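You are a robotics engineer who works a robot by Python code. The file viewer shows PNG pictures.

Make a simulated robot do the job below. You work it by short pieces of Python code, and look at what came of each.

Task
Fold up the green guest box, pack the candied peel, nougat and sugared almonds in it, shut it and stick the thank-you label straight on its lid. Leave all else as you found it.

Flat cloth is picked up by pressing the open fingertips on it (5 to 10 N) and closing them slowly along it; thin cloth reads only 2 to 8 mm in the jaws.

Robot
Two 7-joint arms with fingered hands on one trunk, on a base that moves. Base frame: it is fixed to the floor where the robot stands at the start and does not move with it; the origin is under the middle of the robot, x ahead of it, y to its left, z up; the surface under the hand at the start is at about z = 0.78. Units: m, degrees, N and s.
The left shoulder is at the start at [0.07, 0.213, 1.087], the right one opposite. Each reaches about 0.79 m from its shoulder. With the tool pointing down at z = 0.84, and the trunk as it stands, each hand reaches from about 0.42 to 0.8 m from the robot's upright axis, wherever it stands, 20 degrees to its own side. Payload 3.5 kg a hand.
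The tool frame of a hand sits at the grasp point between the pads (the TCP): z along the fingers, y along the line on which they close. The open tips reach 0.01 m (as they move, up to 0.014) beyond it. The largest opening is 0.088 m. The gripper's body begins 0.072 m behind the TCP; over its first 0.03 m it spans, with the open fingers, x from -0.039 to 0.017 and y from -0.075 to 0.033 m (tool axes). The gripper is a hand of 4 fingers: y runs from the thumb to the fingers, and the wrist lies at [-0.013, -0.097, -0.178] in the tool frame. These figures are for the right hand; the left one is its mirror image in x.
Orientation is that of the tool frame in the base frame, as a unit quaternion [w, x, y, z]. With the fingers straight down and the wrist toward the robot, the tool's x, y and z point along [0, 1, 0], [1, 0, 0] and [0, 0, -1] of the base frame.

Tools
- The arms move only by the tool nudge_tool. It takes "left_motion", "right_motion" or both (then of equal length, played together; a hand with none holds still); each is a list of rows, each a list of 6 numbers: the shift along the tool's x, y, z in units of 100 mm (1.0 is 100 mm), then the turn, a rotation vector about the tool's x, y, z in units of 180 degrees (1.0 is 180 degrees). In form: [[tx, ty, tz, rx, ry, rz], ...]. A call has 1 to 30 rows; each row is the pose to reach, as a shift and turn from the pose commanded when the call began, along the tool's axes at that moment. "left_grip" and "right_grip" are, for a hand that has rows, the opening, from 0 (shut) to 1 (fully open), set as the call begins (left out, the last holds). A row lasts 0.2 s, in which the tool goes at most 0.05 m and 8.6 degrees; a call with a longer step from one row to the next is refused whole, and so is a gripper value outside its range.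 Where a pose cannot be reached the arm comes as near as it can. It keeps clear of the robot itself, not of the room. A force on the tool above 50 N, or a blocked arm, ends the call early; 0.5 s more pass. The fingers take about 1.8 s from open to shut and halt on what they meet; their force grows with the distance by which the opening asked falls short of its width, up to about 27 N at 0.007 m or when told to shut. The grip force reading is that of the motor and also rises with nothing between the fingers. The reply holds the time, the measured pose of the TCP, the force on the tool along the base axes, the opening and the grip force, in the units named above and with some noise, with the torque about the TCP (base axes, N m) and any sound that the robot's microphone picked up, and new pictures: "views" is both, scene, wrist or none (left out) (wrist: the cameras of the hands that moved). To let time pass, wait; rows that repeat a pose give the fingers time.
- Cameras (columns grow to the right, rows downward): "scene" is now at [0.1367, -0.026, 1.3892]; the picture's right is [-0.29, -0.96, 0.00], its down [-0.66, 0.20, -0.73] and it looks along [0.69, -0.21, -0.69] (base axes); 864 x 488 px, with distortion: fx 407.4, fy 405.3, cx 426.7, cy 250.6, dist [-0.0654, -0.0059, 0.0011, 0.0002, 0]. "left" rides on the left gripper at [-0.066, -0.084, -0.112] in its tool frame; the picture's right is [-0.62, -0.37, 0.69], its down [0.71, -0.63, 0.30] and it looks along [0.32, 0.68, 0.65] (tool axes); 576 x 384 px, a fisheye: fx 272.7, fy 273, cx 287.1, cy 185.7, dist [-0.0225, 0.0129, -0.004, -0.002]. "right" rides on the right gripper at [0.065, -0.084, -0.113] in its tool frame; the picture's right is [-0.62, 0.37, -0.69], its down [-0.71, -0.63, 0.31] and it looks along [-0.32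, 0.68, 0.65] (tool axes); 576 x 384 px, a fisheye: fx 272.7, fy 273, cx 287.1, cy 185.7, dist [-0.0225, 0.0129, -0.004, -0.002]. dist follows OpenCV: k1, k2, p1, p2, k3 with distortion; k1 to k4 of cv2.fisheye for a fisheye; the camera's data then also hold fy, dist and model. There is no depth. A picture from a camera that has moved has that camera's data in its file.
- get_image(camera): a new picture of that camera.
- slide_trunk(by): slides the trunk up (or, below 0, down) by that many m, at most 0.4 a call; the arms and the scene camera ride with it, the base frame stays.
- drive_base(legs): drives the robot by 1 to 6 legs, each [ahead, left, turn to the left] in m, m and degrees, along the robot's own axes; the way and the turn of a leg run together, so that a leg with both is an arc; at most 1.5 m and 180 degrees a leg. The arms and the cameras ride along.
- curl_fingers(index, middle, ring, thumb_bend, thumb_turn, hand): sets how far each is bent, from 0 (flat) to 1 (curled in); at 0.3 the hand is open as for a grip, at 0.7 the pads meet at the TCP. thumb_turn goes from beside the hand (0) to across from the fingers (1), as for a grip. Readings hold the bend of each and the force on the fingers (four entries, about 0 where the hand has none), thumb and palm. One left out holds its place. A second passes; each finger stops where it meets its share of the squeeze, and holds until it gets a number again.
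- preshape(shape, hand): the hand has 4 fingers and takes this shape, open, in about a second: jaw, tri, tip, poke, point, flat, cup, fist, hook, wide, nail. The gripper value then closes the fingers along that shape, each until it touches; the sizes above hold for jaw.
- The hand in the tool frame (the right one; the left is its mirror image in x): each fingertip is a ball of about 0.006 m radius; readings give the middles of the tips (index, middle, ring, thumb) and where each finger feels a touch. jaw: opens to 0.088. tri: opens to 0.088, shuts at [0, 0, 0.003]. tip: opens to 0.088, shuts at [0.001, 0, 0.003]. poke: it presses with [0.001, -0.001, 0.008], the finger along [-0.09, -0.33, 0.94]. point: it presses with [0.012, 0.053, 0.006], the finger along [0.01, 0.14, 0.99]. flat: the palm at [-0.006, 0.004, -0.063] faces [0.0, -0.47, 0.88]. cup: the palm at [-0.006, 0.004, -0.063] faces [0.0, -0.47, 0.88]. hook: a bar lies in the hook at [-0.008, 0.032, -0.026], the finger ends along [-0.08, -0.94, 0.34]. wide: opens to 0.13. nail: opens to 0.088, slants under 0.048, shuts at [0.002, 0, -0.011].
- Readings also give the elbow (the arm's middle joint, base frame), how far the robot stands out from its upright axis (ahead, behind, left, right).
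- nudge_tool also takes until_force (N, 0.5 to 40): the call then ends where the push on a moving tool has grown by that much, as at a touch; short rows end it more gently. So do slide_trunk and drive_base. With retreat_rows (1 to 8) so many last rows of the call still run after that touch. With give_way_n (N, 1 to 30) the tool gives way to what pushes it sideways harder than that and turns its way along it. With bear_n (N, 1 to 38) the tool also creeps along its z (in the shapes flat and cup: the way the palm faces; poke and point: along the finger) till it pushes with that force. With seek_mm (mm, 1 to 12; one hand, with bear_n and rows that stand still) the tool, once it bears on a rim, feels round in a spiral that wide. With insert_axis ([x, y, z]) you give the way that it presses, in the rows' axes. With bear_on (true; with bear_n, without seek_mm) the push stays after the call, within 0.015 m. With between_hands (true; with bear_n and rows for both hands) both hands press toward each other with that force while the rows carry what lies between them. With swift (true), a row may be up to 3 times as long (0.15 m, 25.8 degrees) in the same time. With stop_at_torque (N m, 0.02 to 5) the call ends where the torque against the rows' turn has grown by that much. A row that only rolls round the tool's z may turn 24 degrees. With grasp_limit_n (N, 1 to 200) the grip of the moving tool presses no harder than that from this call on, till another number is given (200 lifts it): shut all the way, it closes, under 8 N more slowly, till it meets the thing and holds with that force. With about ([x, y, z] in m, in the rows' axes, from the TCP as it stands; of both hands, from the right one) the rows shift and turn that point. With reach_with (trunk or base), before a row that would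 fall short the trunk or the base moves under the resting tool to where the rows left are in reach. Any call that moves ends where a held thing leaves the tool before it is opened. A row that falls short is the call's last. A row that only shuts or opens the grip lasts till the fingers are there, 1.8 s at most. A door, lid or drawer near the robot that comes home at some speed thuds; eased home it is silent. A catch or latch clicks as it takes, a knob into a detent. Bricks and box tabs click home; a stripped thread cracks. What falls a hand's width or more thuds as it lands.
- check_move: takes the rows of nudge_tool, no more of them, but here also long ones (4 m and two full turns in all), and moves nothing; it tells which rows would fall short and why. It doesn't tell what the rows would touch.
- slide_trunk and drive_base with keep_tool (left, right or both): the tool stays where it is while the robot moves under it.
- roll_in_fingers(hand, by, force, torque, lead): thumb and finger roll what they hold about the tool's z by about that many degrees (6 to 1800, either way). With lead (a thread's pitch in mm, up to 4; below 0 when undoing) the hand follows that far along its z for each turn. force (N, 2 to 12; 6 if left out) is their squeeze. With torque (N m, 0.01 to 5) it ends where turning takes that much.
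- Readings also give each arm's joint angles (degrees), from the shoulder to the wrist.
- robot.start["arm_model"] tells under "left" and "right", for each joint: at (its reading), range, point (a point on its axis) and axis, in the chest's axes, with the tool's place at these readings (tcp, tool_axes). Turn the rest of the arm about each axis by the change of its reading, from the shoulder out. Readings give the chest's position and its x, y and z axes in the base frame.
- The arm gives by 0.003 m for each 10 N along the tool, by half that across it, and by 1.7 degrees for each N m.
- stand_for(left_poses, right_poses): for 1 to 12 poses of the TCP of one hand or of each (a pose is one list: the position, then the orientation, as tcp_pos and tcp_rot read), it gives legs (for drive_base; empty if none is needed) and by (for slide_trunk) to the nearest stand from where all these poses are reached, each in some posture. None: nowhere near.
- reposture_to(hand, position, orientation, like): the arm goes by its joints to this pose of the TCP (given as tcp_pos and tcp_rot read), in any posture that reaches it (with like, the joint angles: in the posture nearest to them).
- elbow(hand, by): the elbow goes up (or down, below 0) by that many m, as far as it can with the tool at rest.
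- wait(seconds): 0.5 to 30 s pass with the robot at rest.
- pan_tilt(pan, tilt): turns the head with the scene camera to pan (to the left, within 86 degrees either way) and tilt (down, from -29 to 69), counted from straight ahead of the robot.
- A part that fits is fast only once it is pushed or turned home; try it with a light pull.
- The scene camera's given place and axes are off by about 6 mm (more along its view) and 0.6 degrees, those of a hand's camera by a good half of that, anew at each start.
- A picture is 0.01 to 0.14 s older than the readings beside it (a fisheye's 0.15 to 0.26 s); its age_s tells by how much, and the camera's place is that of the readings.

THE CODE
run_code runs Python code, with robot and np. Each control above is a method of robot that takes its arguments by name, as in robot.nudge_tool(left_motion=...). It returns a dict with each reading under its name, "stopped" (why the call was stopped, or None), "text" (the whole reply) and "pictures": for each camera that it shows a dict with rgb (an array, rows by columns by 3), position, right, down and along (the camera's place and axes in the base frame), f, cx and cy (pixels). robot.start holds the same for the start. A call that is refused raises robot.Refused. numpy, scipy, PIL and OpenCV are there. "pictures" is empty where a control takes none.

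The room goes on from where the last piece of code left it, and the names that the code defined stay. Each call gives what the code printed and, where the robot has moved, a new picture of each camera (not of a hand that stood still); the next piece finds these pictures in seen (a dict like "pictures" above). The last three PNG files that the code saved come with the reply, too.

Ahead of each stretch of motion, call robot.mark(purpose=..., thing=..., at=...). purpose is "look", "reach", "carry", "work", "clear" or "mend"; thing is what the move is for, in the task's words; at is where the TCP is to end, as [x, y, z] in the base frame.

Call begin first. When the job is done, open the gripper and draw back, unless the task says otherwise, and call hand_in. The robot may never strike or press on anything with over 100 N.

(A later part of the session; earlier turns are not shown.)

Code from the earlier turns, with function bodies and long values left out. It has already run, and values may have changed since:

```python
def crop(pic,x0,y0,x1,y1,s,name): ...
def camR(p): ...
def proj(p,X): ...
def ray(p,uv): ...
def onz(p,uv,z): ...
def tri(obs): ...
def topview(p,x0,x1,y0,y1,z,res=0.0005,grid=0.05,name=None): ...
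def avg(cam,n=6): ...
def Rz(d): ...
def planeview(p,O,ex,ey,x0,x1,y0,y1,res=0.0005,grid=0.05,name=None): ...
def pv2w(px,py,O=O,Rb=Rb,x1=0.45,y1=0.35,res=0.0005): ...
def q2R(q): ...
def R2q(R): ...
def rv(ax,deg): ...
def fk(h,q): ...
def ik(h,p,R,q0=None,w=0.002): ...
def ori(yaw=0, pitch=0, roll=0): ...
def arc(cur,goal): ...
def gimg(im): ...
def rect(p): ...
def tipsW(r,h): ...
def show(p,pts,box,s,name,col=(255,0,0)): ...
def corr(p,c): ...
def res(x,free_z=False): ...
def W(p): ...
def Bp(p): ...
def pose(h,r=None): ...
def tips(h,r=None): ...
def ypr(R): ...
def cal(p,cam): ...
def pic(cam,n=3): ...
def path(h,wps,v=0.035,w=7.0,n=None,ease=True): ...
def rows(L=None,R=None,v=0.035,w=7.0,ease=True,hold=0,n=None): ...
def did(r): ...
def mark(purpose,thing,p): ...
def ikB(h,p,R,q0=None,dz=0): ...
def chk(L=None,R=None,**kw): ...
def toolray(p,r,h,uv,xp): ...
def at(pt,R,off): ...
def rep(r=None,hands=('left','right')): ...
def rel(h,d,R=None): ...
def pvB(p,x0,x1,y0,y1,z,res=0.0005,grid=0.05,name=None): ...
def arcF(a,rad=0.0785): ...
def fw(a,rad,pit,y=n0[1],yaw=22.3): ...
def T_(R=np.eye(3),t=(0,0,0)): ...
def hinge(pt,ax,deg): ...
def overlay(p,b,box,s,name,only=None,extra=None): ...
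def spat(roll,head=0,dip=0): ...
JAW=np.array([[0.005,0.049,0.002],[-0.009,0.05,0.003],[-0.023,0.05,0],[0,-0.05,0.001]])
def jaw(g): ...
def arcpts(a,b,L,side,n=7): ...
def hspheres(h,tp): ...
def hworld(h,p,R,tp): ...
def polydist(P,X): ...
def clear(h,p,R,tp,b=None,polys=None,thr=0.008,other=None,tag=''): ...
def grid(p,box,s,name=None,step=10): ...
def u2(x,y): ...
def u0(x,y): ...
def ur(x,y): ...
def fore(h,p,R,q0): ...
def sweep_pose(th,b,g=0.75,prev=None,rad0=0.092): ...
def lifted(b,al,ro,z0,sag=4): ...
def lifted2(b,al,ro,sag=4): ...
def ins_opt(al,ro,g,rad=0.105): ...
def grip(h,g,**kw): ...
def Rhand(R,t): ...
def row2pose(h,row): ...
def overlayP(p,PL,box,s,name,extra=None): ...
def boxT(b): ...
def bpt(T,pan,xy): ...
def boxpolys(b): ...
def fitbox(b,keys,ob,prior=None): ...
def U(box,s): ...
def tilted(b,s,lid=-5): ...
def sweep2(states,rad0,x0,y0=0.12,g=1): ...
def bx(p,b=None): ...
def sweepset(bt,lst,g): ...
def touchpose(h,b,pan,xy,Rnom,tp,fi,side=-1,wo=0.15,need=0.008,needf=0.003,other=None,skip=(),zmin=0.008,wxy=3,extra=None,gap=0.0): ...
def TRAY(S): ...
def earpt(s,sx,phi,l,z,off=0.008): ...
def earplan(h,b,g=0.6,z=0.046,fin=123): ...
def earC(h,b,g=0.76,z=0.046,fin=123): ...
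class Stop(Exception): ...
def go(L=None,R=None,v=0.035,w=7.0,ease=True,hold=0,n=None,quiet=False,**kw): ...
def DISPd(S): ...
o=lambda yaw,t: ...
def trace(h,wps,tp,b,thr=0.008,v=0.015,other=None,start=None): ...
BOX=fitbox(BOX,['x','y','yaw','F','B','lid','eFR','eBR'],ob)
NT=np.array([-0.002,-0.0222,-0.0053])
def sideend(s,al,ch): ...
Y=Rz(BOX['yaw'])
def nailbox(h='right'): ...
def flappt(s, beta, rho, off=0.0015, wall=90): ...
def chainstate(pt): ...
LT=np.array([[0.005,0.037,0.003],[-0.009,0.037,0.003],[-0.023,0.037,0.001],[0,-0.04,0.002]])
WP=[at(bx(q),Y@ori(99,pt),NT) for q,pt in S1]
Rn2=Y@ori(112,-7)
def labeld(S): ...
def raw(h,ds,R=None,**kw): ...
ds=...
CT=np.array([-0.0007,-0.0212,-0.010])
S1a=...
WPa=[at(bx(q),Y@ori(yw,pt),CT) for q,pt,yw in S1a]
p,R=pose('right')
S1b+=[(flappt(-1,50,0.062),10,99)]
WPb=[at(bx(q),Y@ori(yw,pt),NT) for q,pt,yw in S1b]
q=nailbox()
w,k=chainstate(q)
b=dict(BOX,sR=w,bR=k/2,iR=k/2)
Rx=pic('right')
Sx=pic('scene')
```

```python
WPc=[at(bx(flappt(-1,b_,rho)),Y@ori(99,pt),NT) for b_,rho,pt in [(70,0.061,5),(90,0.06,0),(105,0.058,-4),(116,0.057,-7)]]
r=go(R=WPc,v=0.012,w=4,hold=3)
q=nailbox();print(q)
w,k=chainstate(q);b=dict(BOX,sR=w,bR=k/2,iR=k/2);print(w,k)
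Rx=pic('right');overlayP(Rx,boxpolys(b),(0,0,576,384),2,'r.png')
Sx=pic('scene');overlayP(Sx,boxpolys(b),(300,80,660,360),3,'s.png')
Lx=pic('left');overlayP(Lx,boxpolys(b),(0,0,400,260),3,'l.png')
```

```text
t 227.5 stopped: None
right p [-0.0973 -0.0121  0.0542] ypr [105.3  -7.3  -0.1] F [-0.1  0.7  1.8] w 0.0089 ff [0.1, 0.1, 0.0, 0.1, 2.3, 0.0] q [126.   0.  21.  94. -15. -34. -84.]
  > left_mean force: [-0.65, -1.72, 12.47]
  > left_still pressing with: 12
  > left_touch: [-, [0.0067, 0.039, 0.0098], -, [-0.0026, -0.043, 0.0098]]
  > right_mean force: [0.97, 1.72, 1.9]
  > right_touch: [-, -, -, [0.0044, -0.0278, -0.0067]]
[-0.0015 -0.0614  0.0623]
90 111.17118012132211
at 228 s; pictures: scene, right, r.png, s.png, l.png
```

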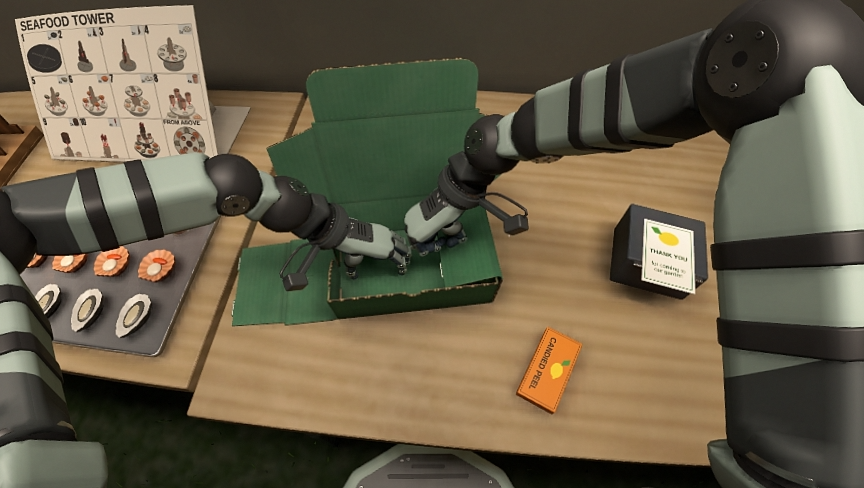

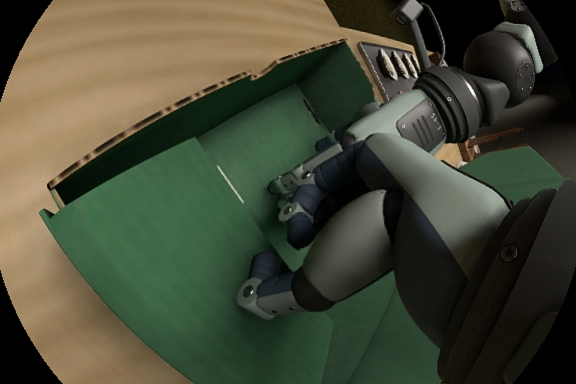

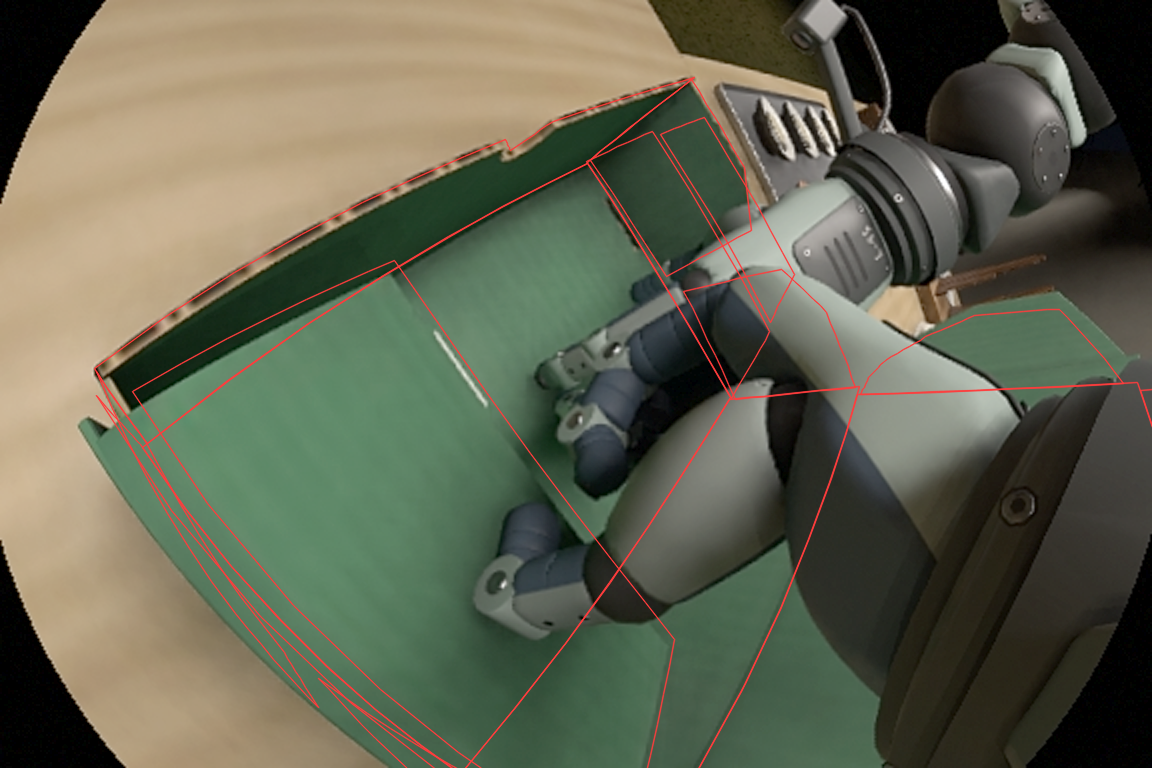

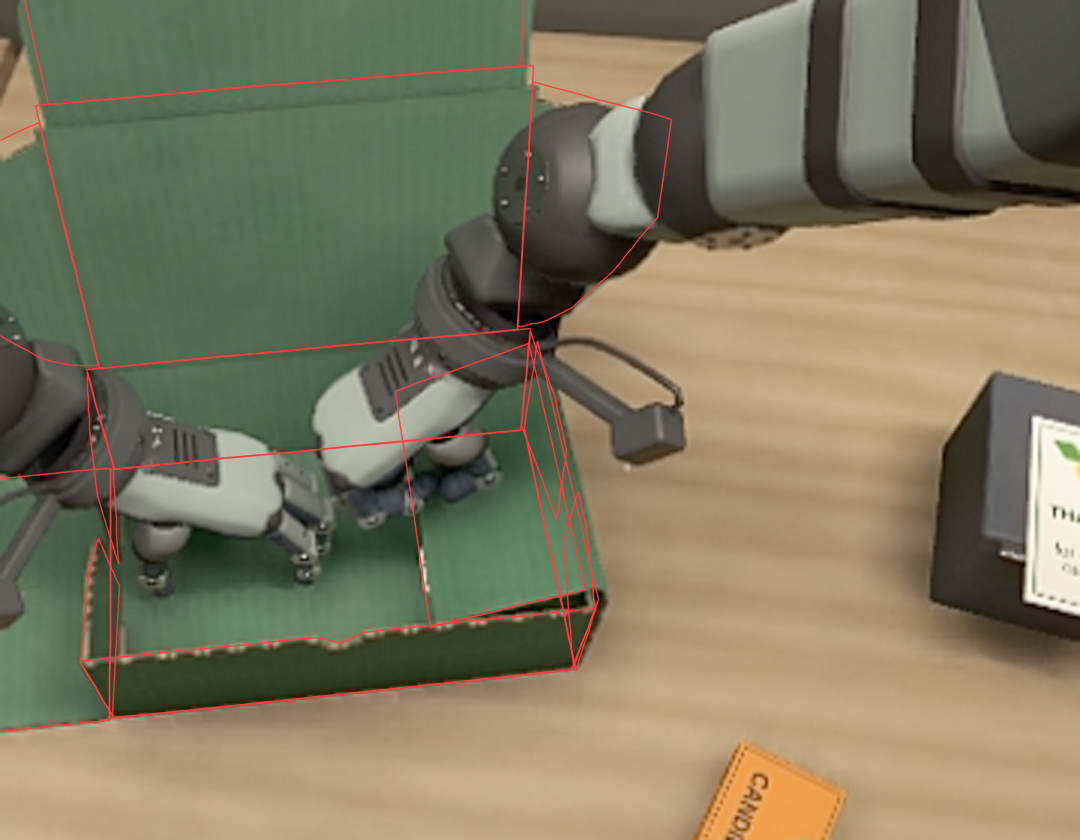

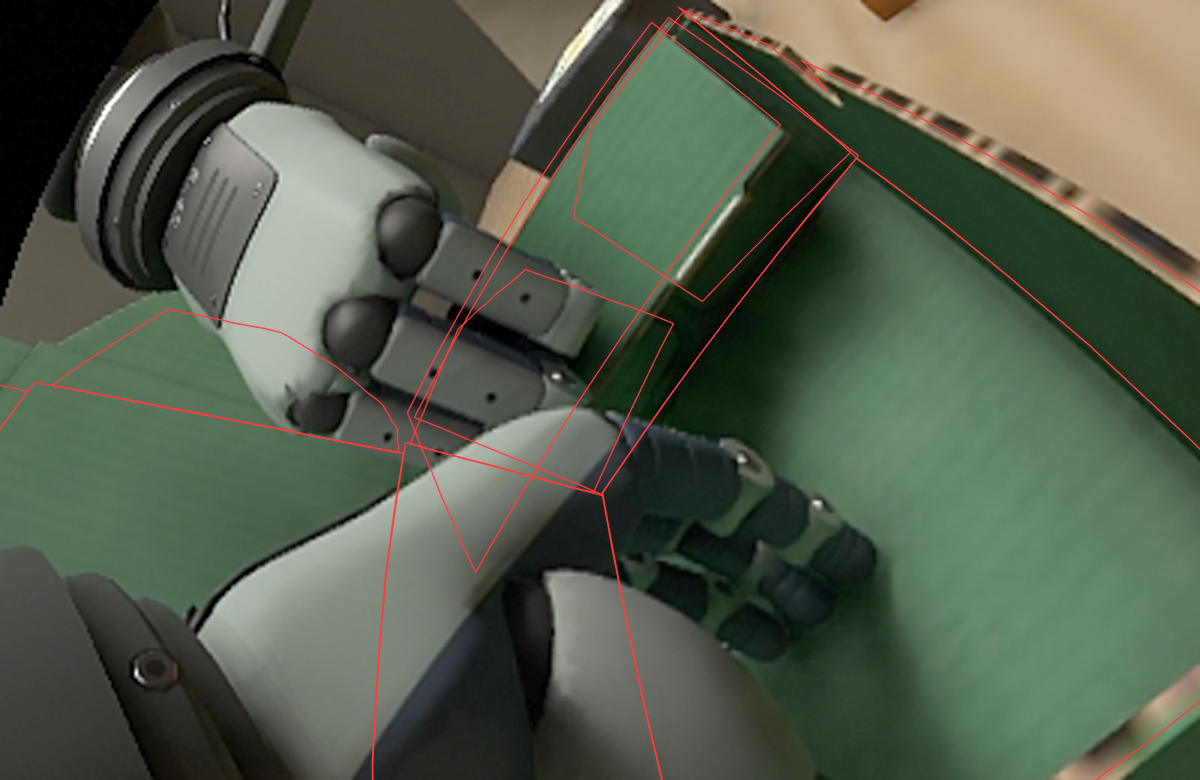

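```python
def FT(g): return np.array([-0.009,0.006+0.0435*g,0.003])
def TT(g): return np.array([0,-0.007-0.043*g,0.002])
WPd=[at(bx(flappt(-1,b_,rho,wall=wl)),Y@ori(yw,pt),NT) for b_,rho,wl,pt,yw in [(95,0.058,86,-1,99),(72,0.058,83,6,98),(62,0.058,73,11,96),(56,0.058,60,15,94)]]
Ppre=at(bx([0,-0.165,0.138]),Y@ori(90,20),FT(1))
WPd.append(Ppre)
chk(R=WPd,v=0.025,w=6)
mark('reach','green guest box right side flap (pinch across the wall)',Ppre[0])
r=go(R=WPd,v=0.022,w=6)
b=dict(BOX,sR=62,bR=30,iR=30)
Rx=pic('right');overlayP(Rx,boxpolys(b),(0,0,576,384),2,'r.png')
Sx=pic('scene');overlayP(Sx,boxpolys(b),(300,80,660,360),3,'s.png')
Lx=pic('left');overlayP(Lx,boxpolys(b),(0,0,400,260),3,'l.png')
```

```text
every row is in reach
t 230.4 stopped: None
right p [-0.0814 -0.1876  0.1215] ypr [96.6 20.1 -0.2] F [0.7 0.  0.8] w 0.0096 ff [0.1, 0.0, 0.0, 0.0, 0.0, 0.0] q [127.  39.  12.  90. -34. -57. -89.]
  > left_still pressing with: 12
  > left_touch: [-, [0.0064, 0.0383, 0.01], -, [-0.0033, -0.0438, 0.0089]]
at 230 s; pictures: scene, right, r.png, s.png, l.png
```

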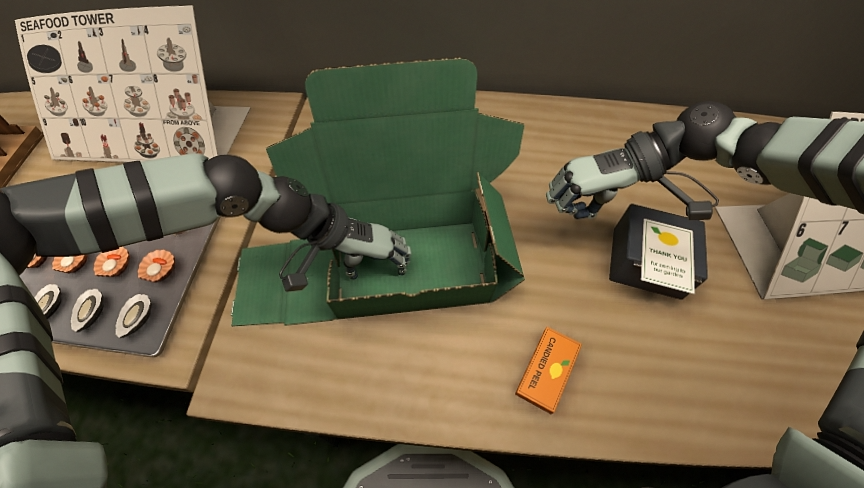

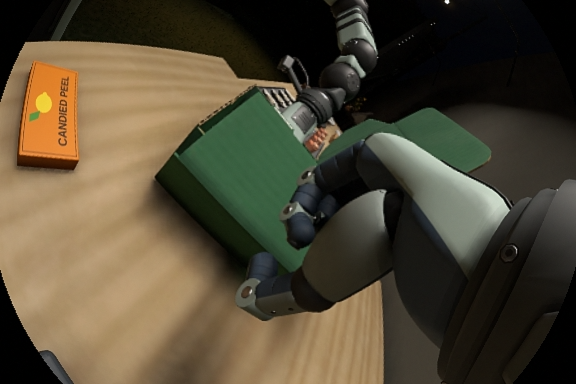

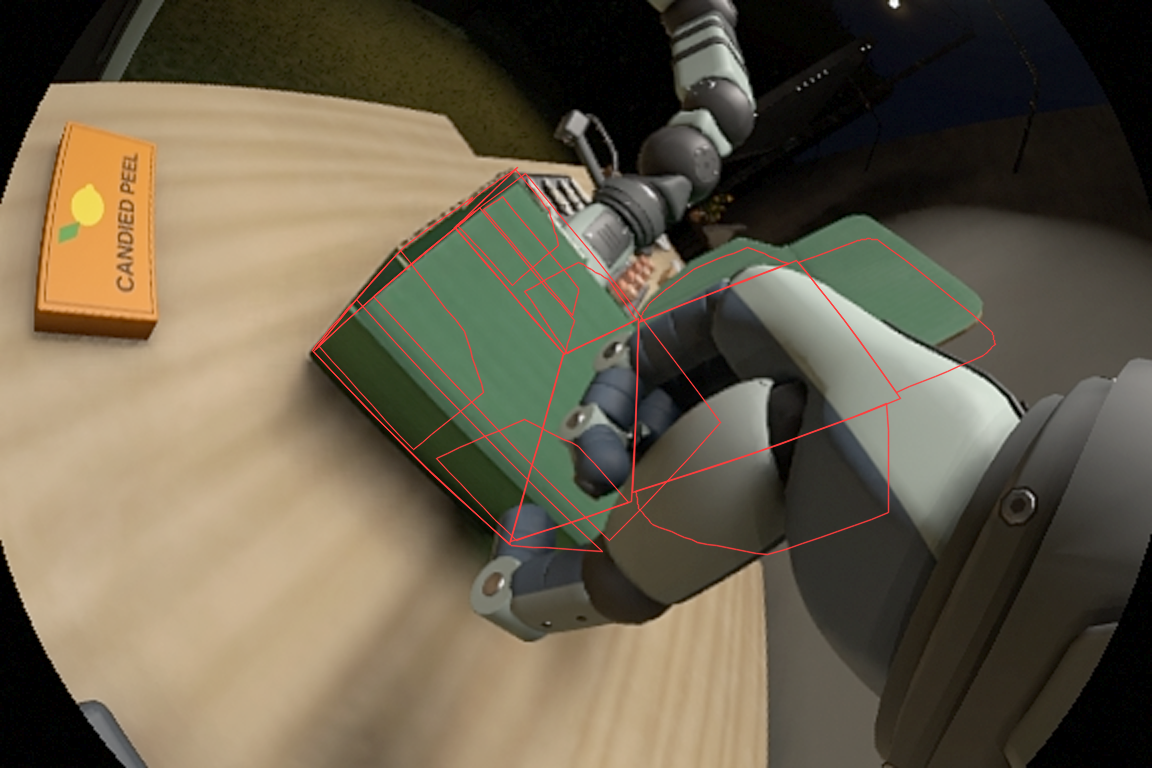

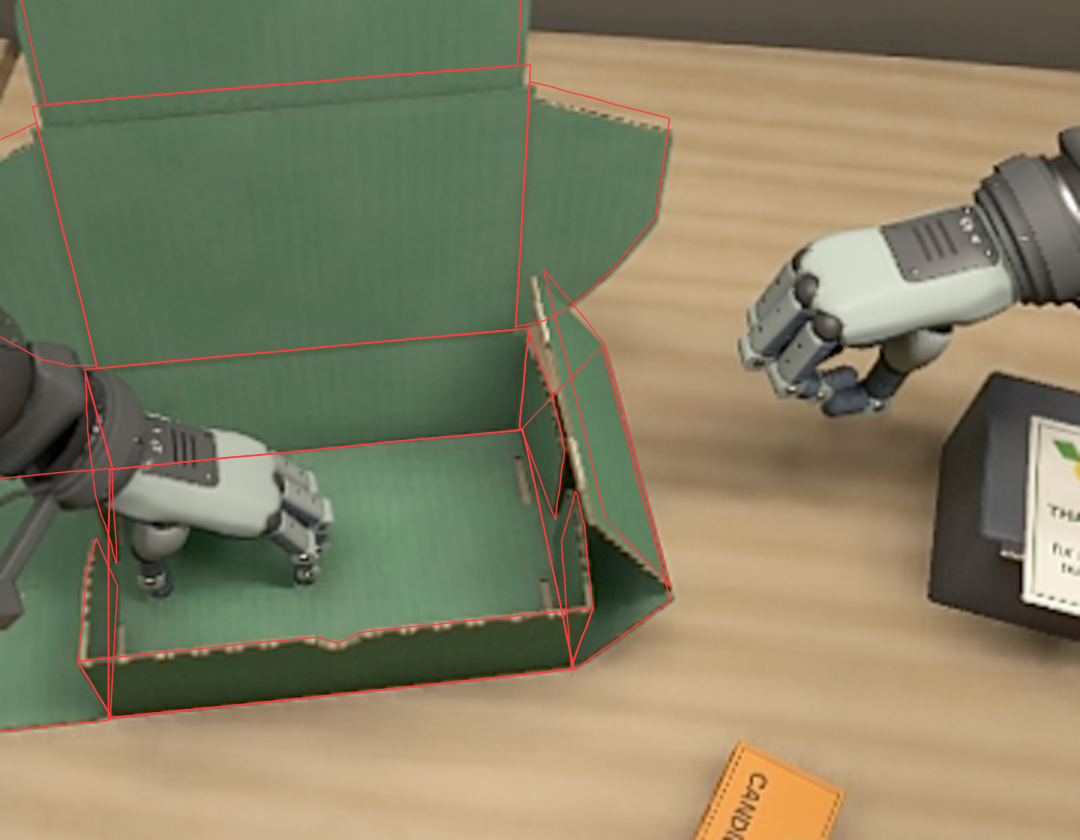

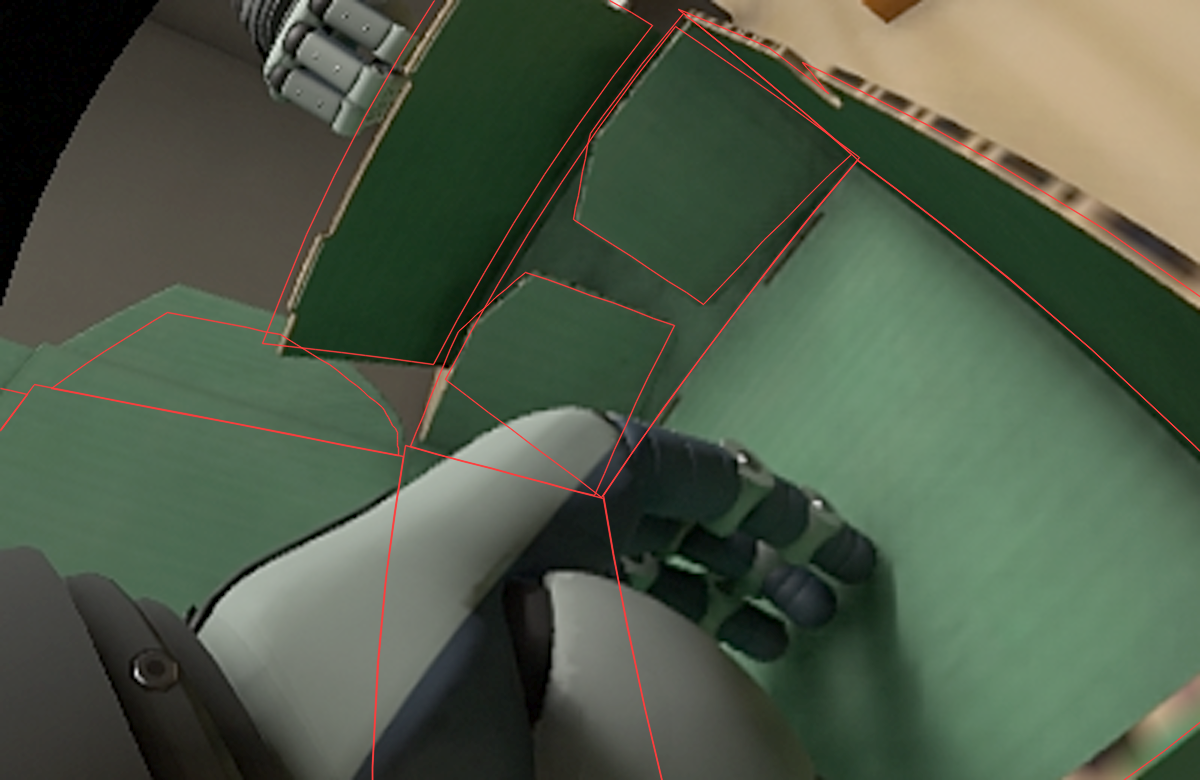

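```python
BOX.update(sR=62,bR=31.5,iR=31.5,lid=-1)
G2=0.62
S2=[(62,63,0.048,0.014,22),(75,66,0.048,0.0075,22),(88,72,0.047,0.0075,22),(90,90,0.046,0.0075,20),(90,108,0.046,0.0075,17),(90,126,0.047,0.0075,13)]
WPe=[at(bx(flappt(-1,b_,rho,off,wl)),Y@ori(90,pt),FT(G2)) for wl,b_,rho,off,pt in S2]
Pfin=(bx([-0.008,-0.117,0.036]),Y@ori(90,0))
clear('right',*pose('right'),JAW,BOX,thr=0.02)
for (wl,b_,rho,off,pt),(p,R) in zip(S2,WPe):
    b=dict(BOX,sR=wl,bR=b_/2,iR=b_/2);S_=hworld('right',p,R,jaw(G2))[0]
    clear('right',p,R,jaw(G2),b,thr=0.012,other=('left',*pose('left'),LT),tag='%s thumb %s disp %.3f'%((Y.T@(p-bx([0,0,0]))).round(3),(Y.T@(p+R@TT(G2)-bx([0,0,0]))).round(3),DISPd(S_).min()))
clear('right',*Pfin,jaw(0.1),dict(BOX,sR=90,bR=90,iR=90),thr=0.012)
chk(R=WPe+[Pfin],v=0.02,w=6)
```

```text
right 
[-0.009 -0.172  0.117] thumb [-0.009 -0.203  0.102] disp 0.101 right midT-iR 6, idxT-iR 7, rngT-iR 9
[-0.009 -0.137  0.111] thumb [-0.009 -0.168  0.097] disp 0.107 right midT-iR -0, idxT-iR 1, rngT-iR 3
[-0.009 -0.109  0.1  ] thumb [-0.009 -0.139  0.086] disp 0.113 right midT-iR 0, idxT-iR 1, rngT-iR 3, thbT-sR 10
[-0.009 -0.101  0.085] thumb [-0.009 -0.132  0.072] disp 0.112 right thbT-eFR -0, midT-iR 0, idxT-iR 0, rngT-iR 3, thbT-sR 4
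[-0.009 -0.101  0.071] thumb [-0.009 -0.132  0.06 ] disp 0.111 right thbT-eFR -2, midT-iR 0, idxT-iR 0, rngT-iR 3, thbT-sR 5
[-0.009 -0.104  0.058] thumb [-0.009 -0.136  0.049] disp 0.110 right idxT-iR 0, midT-iR 0, rngT-iR 2, thbT-eFR 3, thbT-sR 9
 right thbT-eFR -6, idxT-iR -1, midT-iR -1, rngT-iR -1, thbT-sR 0, thb-eFR 2, idxT-sR 6, midT-sR 6, rngT-sR 6
every row is in reach
at 230 s; pictures: scene
```

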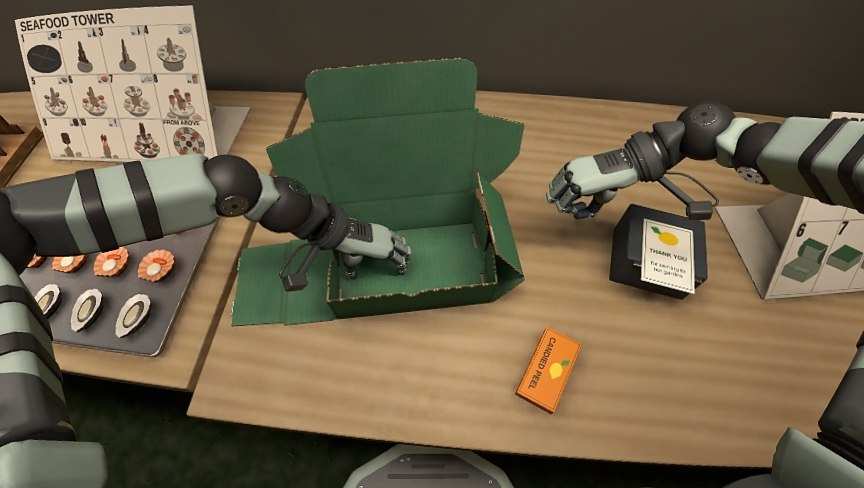

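```python
r=did(robot.preshape(shape='jaw',hand='right'));rep(r,['right'])
mark('work','green guest box right side flap (roll it in)',Pfin[0])
G2=0.6
WPe=[at(bx(flappt(-1,b_,rho,off,wl)),Y@ori(90,pt),FT(G2)) for wl,b_,rho,off,pt in S2]
r=go(R=WPe,v=0.014,w=5,right_grip=G2,grasp_limit_n=200)
print(np.round([Y.T@(t-bx([0,0,0])) for t in tips('right')],4))
b=dict(BOX,sR=90,bR=63,iR=63)
Rx=pic('right');overlayP(Rx,boxpolys(b),(0,0,576,384),2,'r.png')
Sx=pic('scene');overlayP(Sx,boxpolys(b),(300,80,660,360),3,'s.png')
Lx=pic('left');overlayP(Lx,boxpolys(b),(0,0,400,260),3,'l.png')
```

```text
t 231.3 stopped: None
right p [-0.0796 -0.1875  0.1234] ypr [96.6 20.1 -0.1] F [ 0.4 -0.7  0.1] w 0.084 ff [0.0, 0.1, 0.0, 0.1, 0.0, 0.1] q [126.  39.  12.  90. -34. -57. -89.]
  > left_still pressing with: 12
  > left_touch: [-, [0.0063, 0.0378, 0.0105], -, [-0.0029, -0.042, 0.0092]]
t 234.4 stopped: None
right p [-0.093  -0.074   0.0601] ypr [96.3 13.5  0.2] F [-0.1  1.8  3. ] w 0.0531 ff [0.8, 1.5, 0.0, 0.0, 0.1, 0.1] q [120.  24.  18.  97. -26. -35. -91.]
  > left_still pressing with: 12
  > left_touch: [-, [0.007, 0.0386, 0.0094], -, [-0.0034, -0.0422, 0.0092]]
  > right_touch: [[0.0051, 0.0296, 0.007], [-0.0124, 0.0315, 0.009], -, -]
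[[-0.0145 -0.07    0.0647]
 [ 0.0008 -0.0696  0.0642]
 [ 0.014  -0.0708  0.0681]
 [-0.0098 -0.1339  0.0502]]
at 234 s; pictures: scene, right, r.png, s.png, l.png
```

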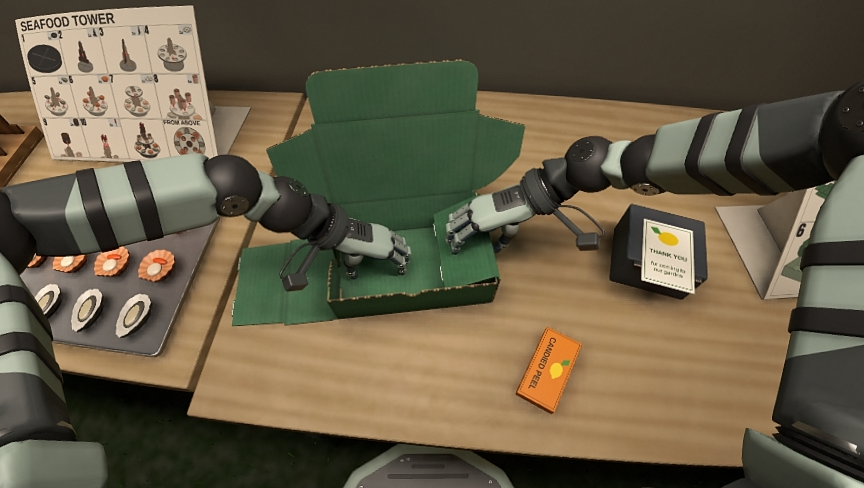

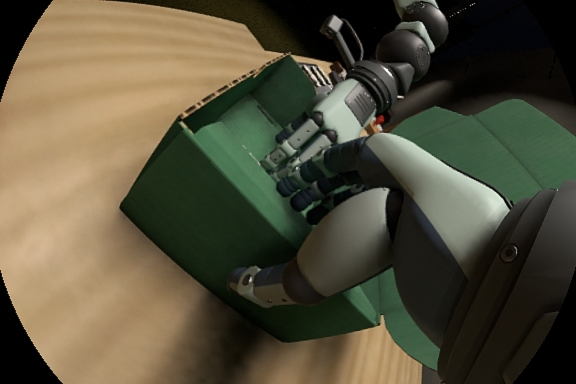

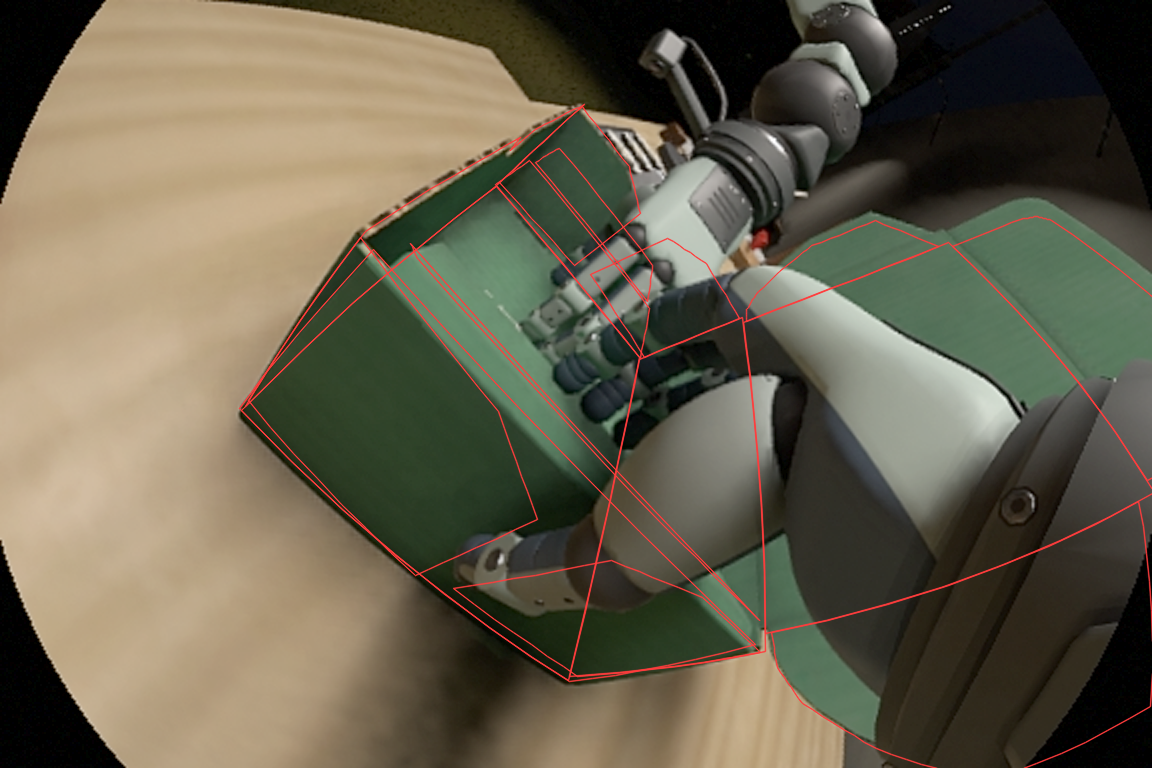

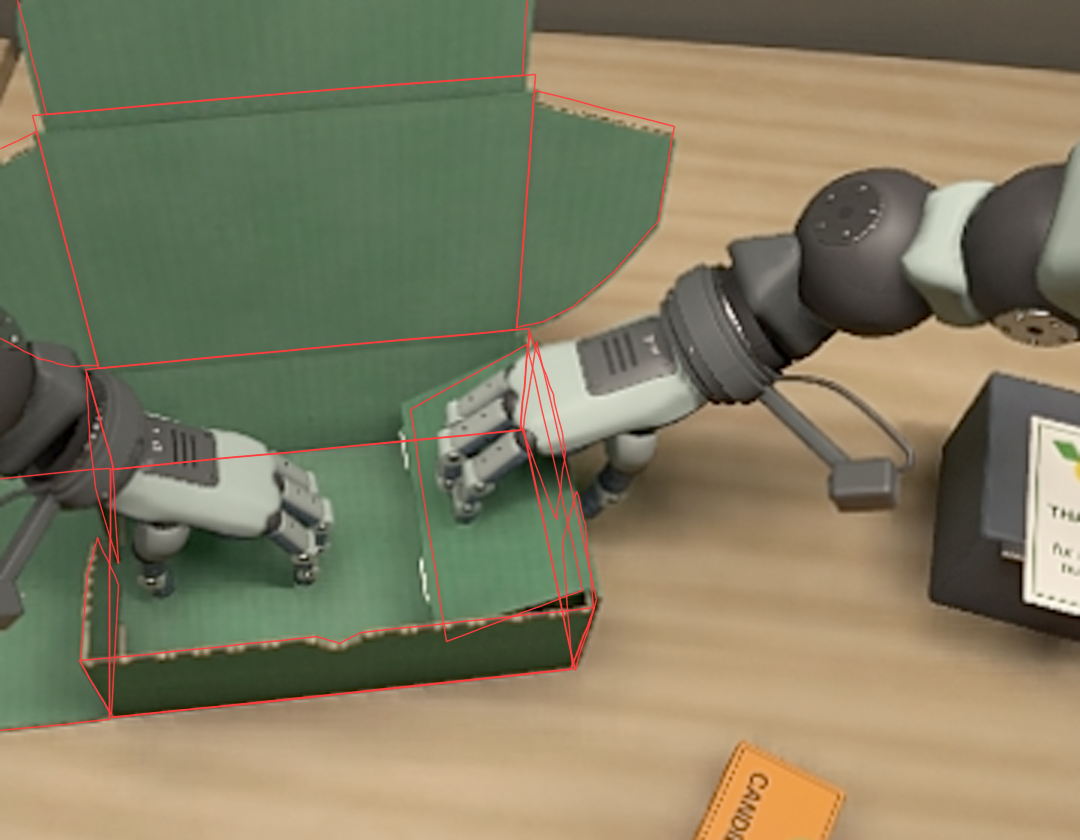

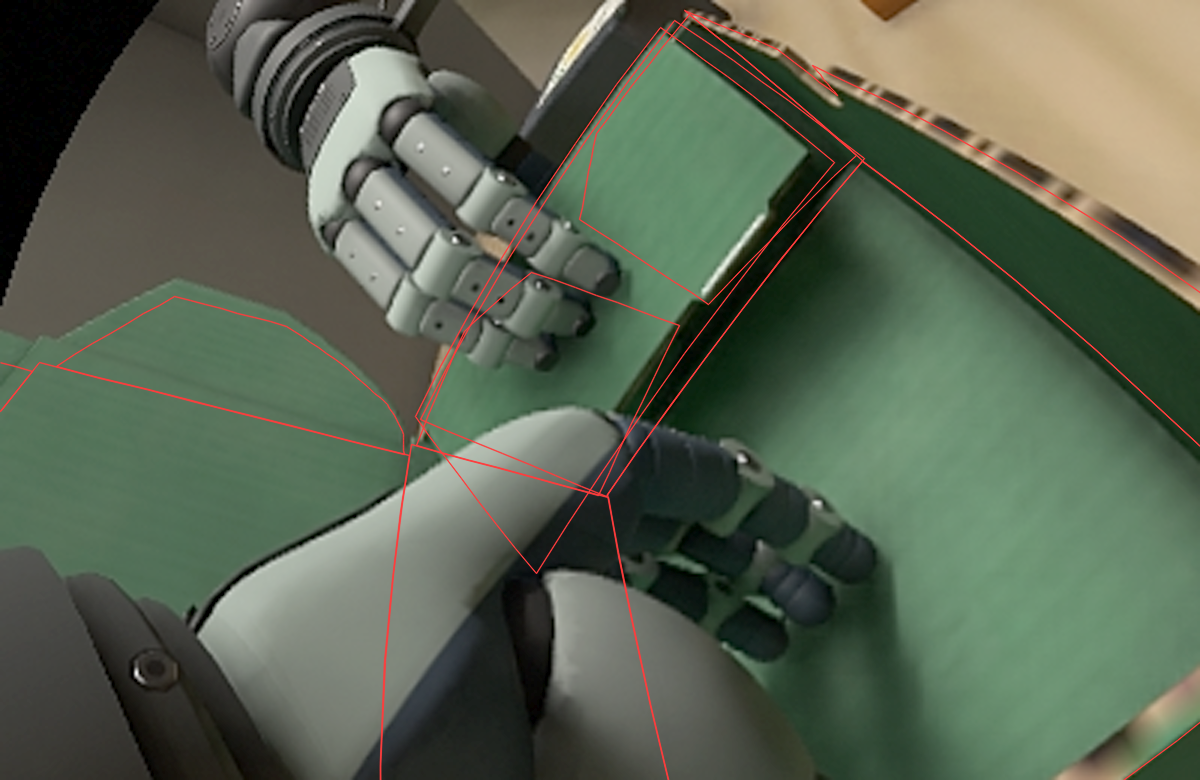

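```python
Pm1=(bx([-0.009,-0.104,0.048]),Y@ori(90,9))
Pm2=(bx([-0.009,-0.1075,0.040]),Y@ori(90,5))
r=go(R=[Pm1,Pm2],n=6,ease=False,right_grip=0.36)
print(np.round([Y.T@(t-bx([0,0,0])) for t in tips('right')],4))
Lx=pic('left');overlayP(Lx,boxpolys(dict(BOX,sR=90,bR=76,iR=76)),(0,0,400,260),3,'l.png')
```

```text
t 236.1 stopped: None
right p [-0.0914 -0.0795  0.0382] ypr [96.4  4.7 -0. ] F [ 0.9 -2.7  3.9] w 0.0362 ff [1.7, 0.5, 0.6, 0.0, 6.0, 0.0] q [122.  18.  16.  98. -21. -32. -91.]
  > left_still pressing with: 12
  > left_touch: [-, [0.007, 0.038, 0.0106], -, [-0.0023, -0.0431, 0.0097]]
  > right_touch: [[0.0047, 0.0206, 0.0054], [-0.0097, 0.0206, 0.0051], [-0.0239, 0.0192, 0.0026], [-0.0008, -0.0152, 0.0026]]
[[-0.0131 -0.083   0.0379]
 [ 0.0009 -0.0822  0.0381]
 [ 0.0147 -0.0837  0.0401]
 [-0.0085 -0.128   0.0348]]
at 237 s; pictures: scene, right, left, l.png
```

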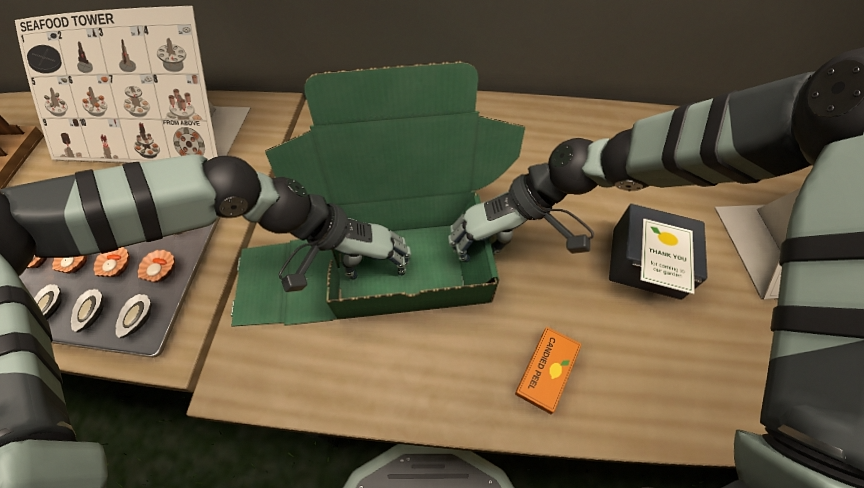

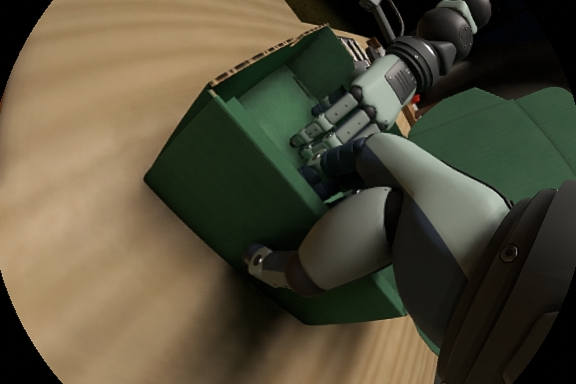

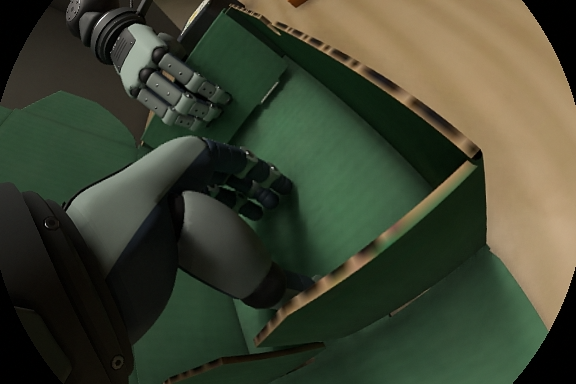

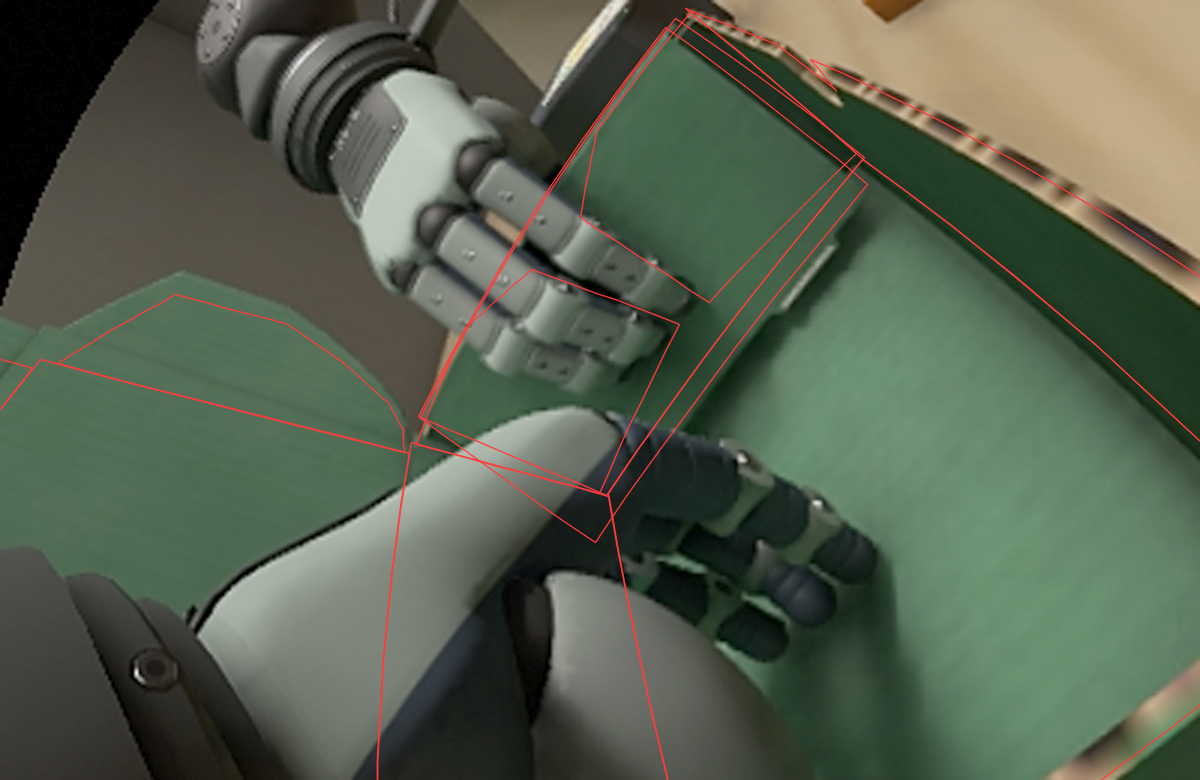

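```python
Pfin=(bx([-0.009,-0.117,0.0365]),Y@ori(90,0))
r=go(R=[Pfin],n=3,ease=False,hold=5,right_grip=0.0)
print(np.round([Y.T@(t-bx([0,0,0])) for t in tips('right')],4))
Lx=pic('left');grid(Lx,(130,0,330,200),5,'l.png');overlayP(Lx,boxpolys(dict(BOX,sR=90,bR=90,iR=90)),(130,0,330,200),5,'l2.png')
```

```text
t 238.8 stopped: None
right p [-0.0907 -0.089   0.0361] ypr [96.1 -0.1  0.1] F [ 1.3 -6.5  0.5] w 0.0155 ff [8.4, 2.8, 0.6, 0.0, 18.0, 0.0] q [124.  15.  15.  99. -18. -31. -90.]
  > left_mean force: [-0.15, 0.91, 12.62]
  > left_still pressing with: 12
  > left_touch: [-, [0.0071, 0.0366, 0.0099], -, [-0.0033, -0.0442, 0.0089]]
  > right_mean force: [0.49, -3.21, 2.51]
  > right_touch: [[0.0053, 0.0074, 0.0018], [-0.0087, 0.008, 0.0015], [-0.0238, 0.0078, -0.0016], [0.0004, -0.0033, 0.0002]]
[[-0.0135 -0.1062  0.0352]
 [ 0.0002 -0.1056  0.0353]
 [ 0.0144 -0.1048  0.0368]
 [-0.0089 -0.1237  0.0363]]
at 239 s; pictures: scene, right, l.png, l2.png
```

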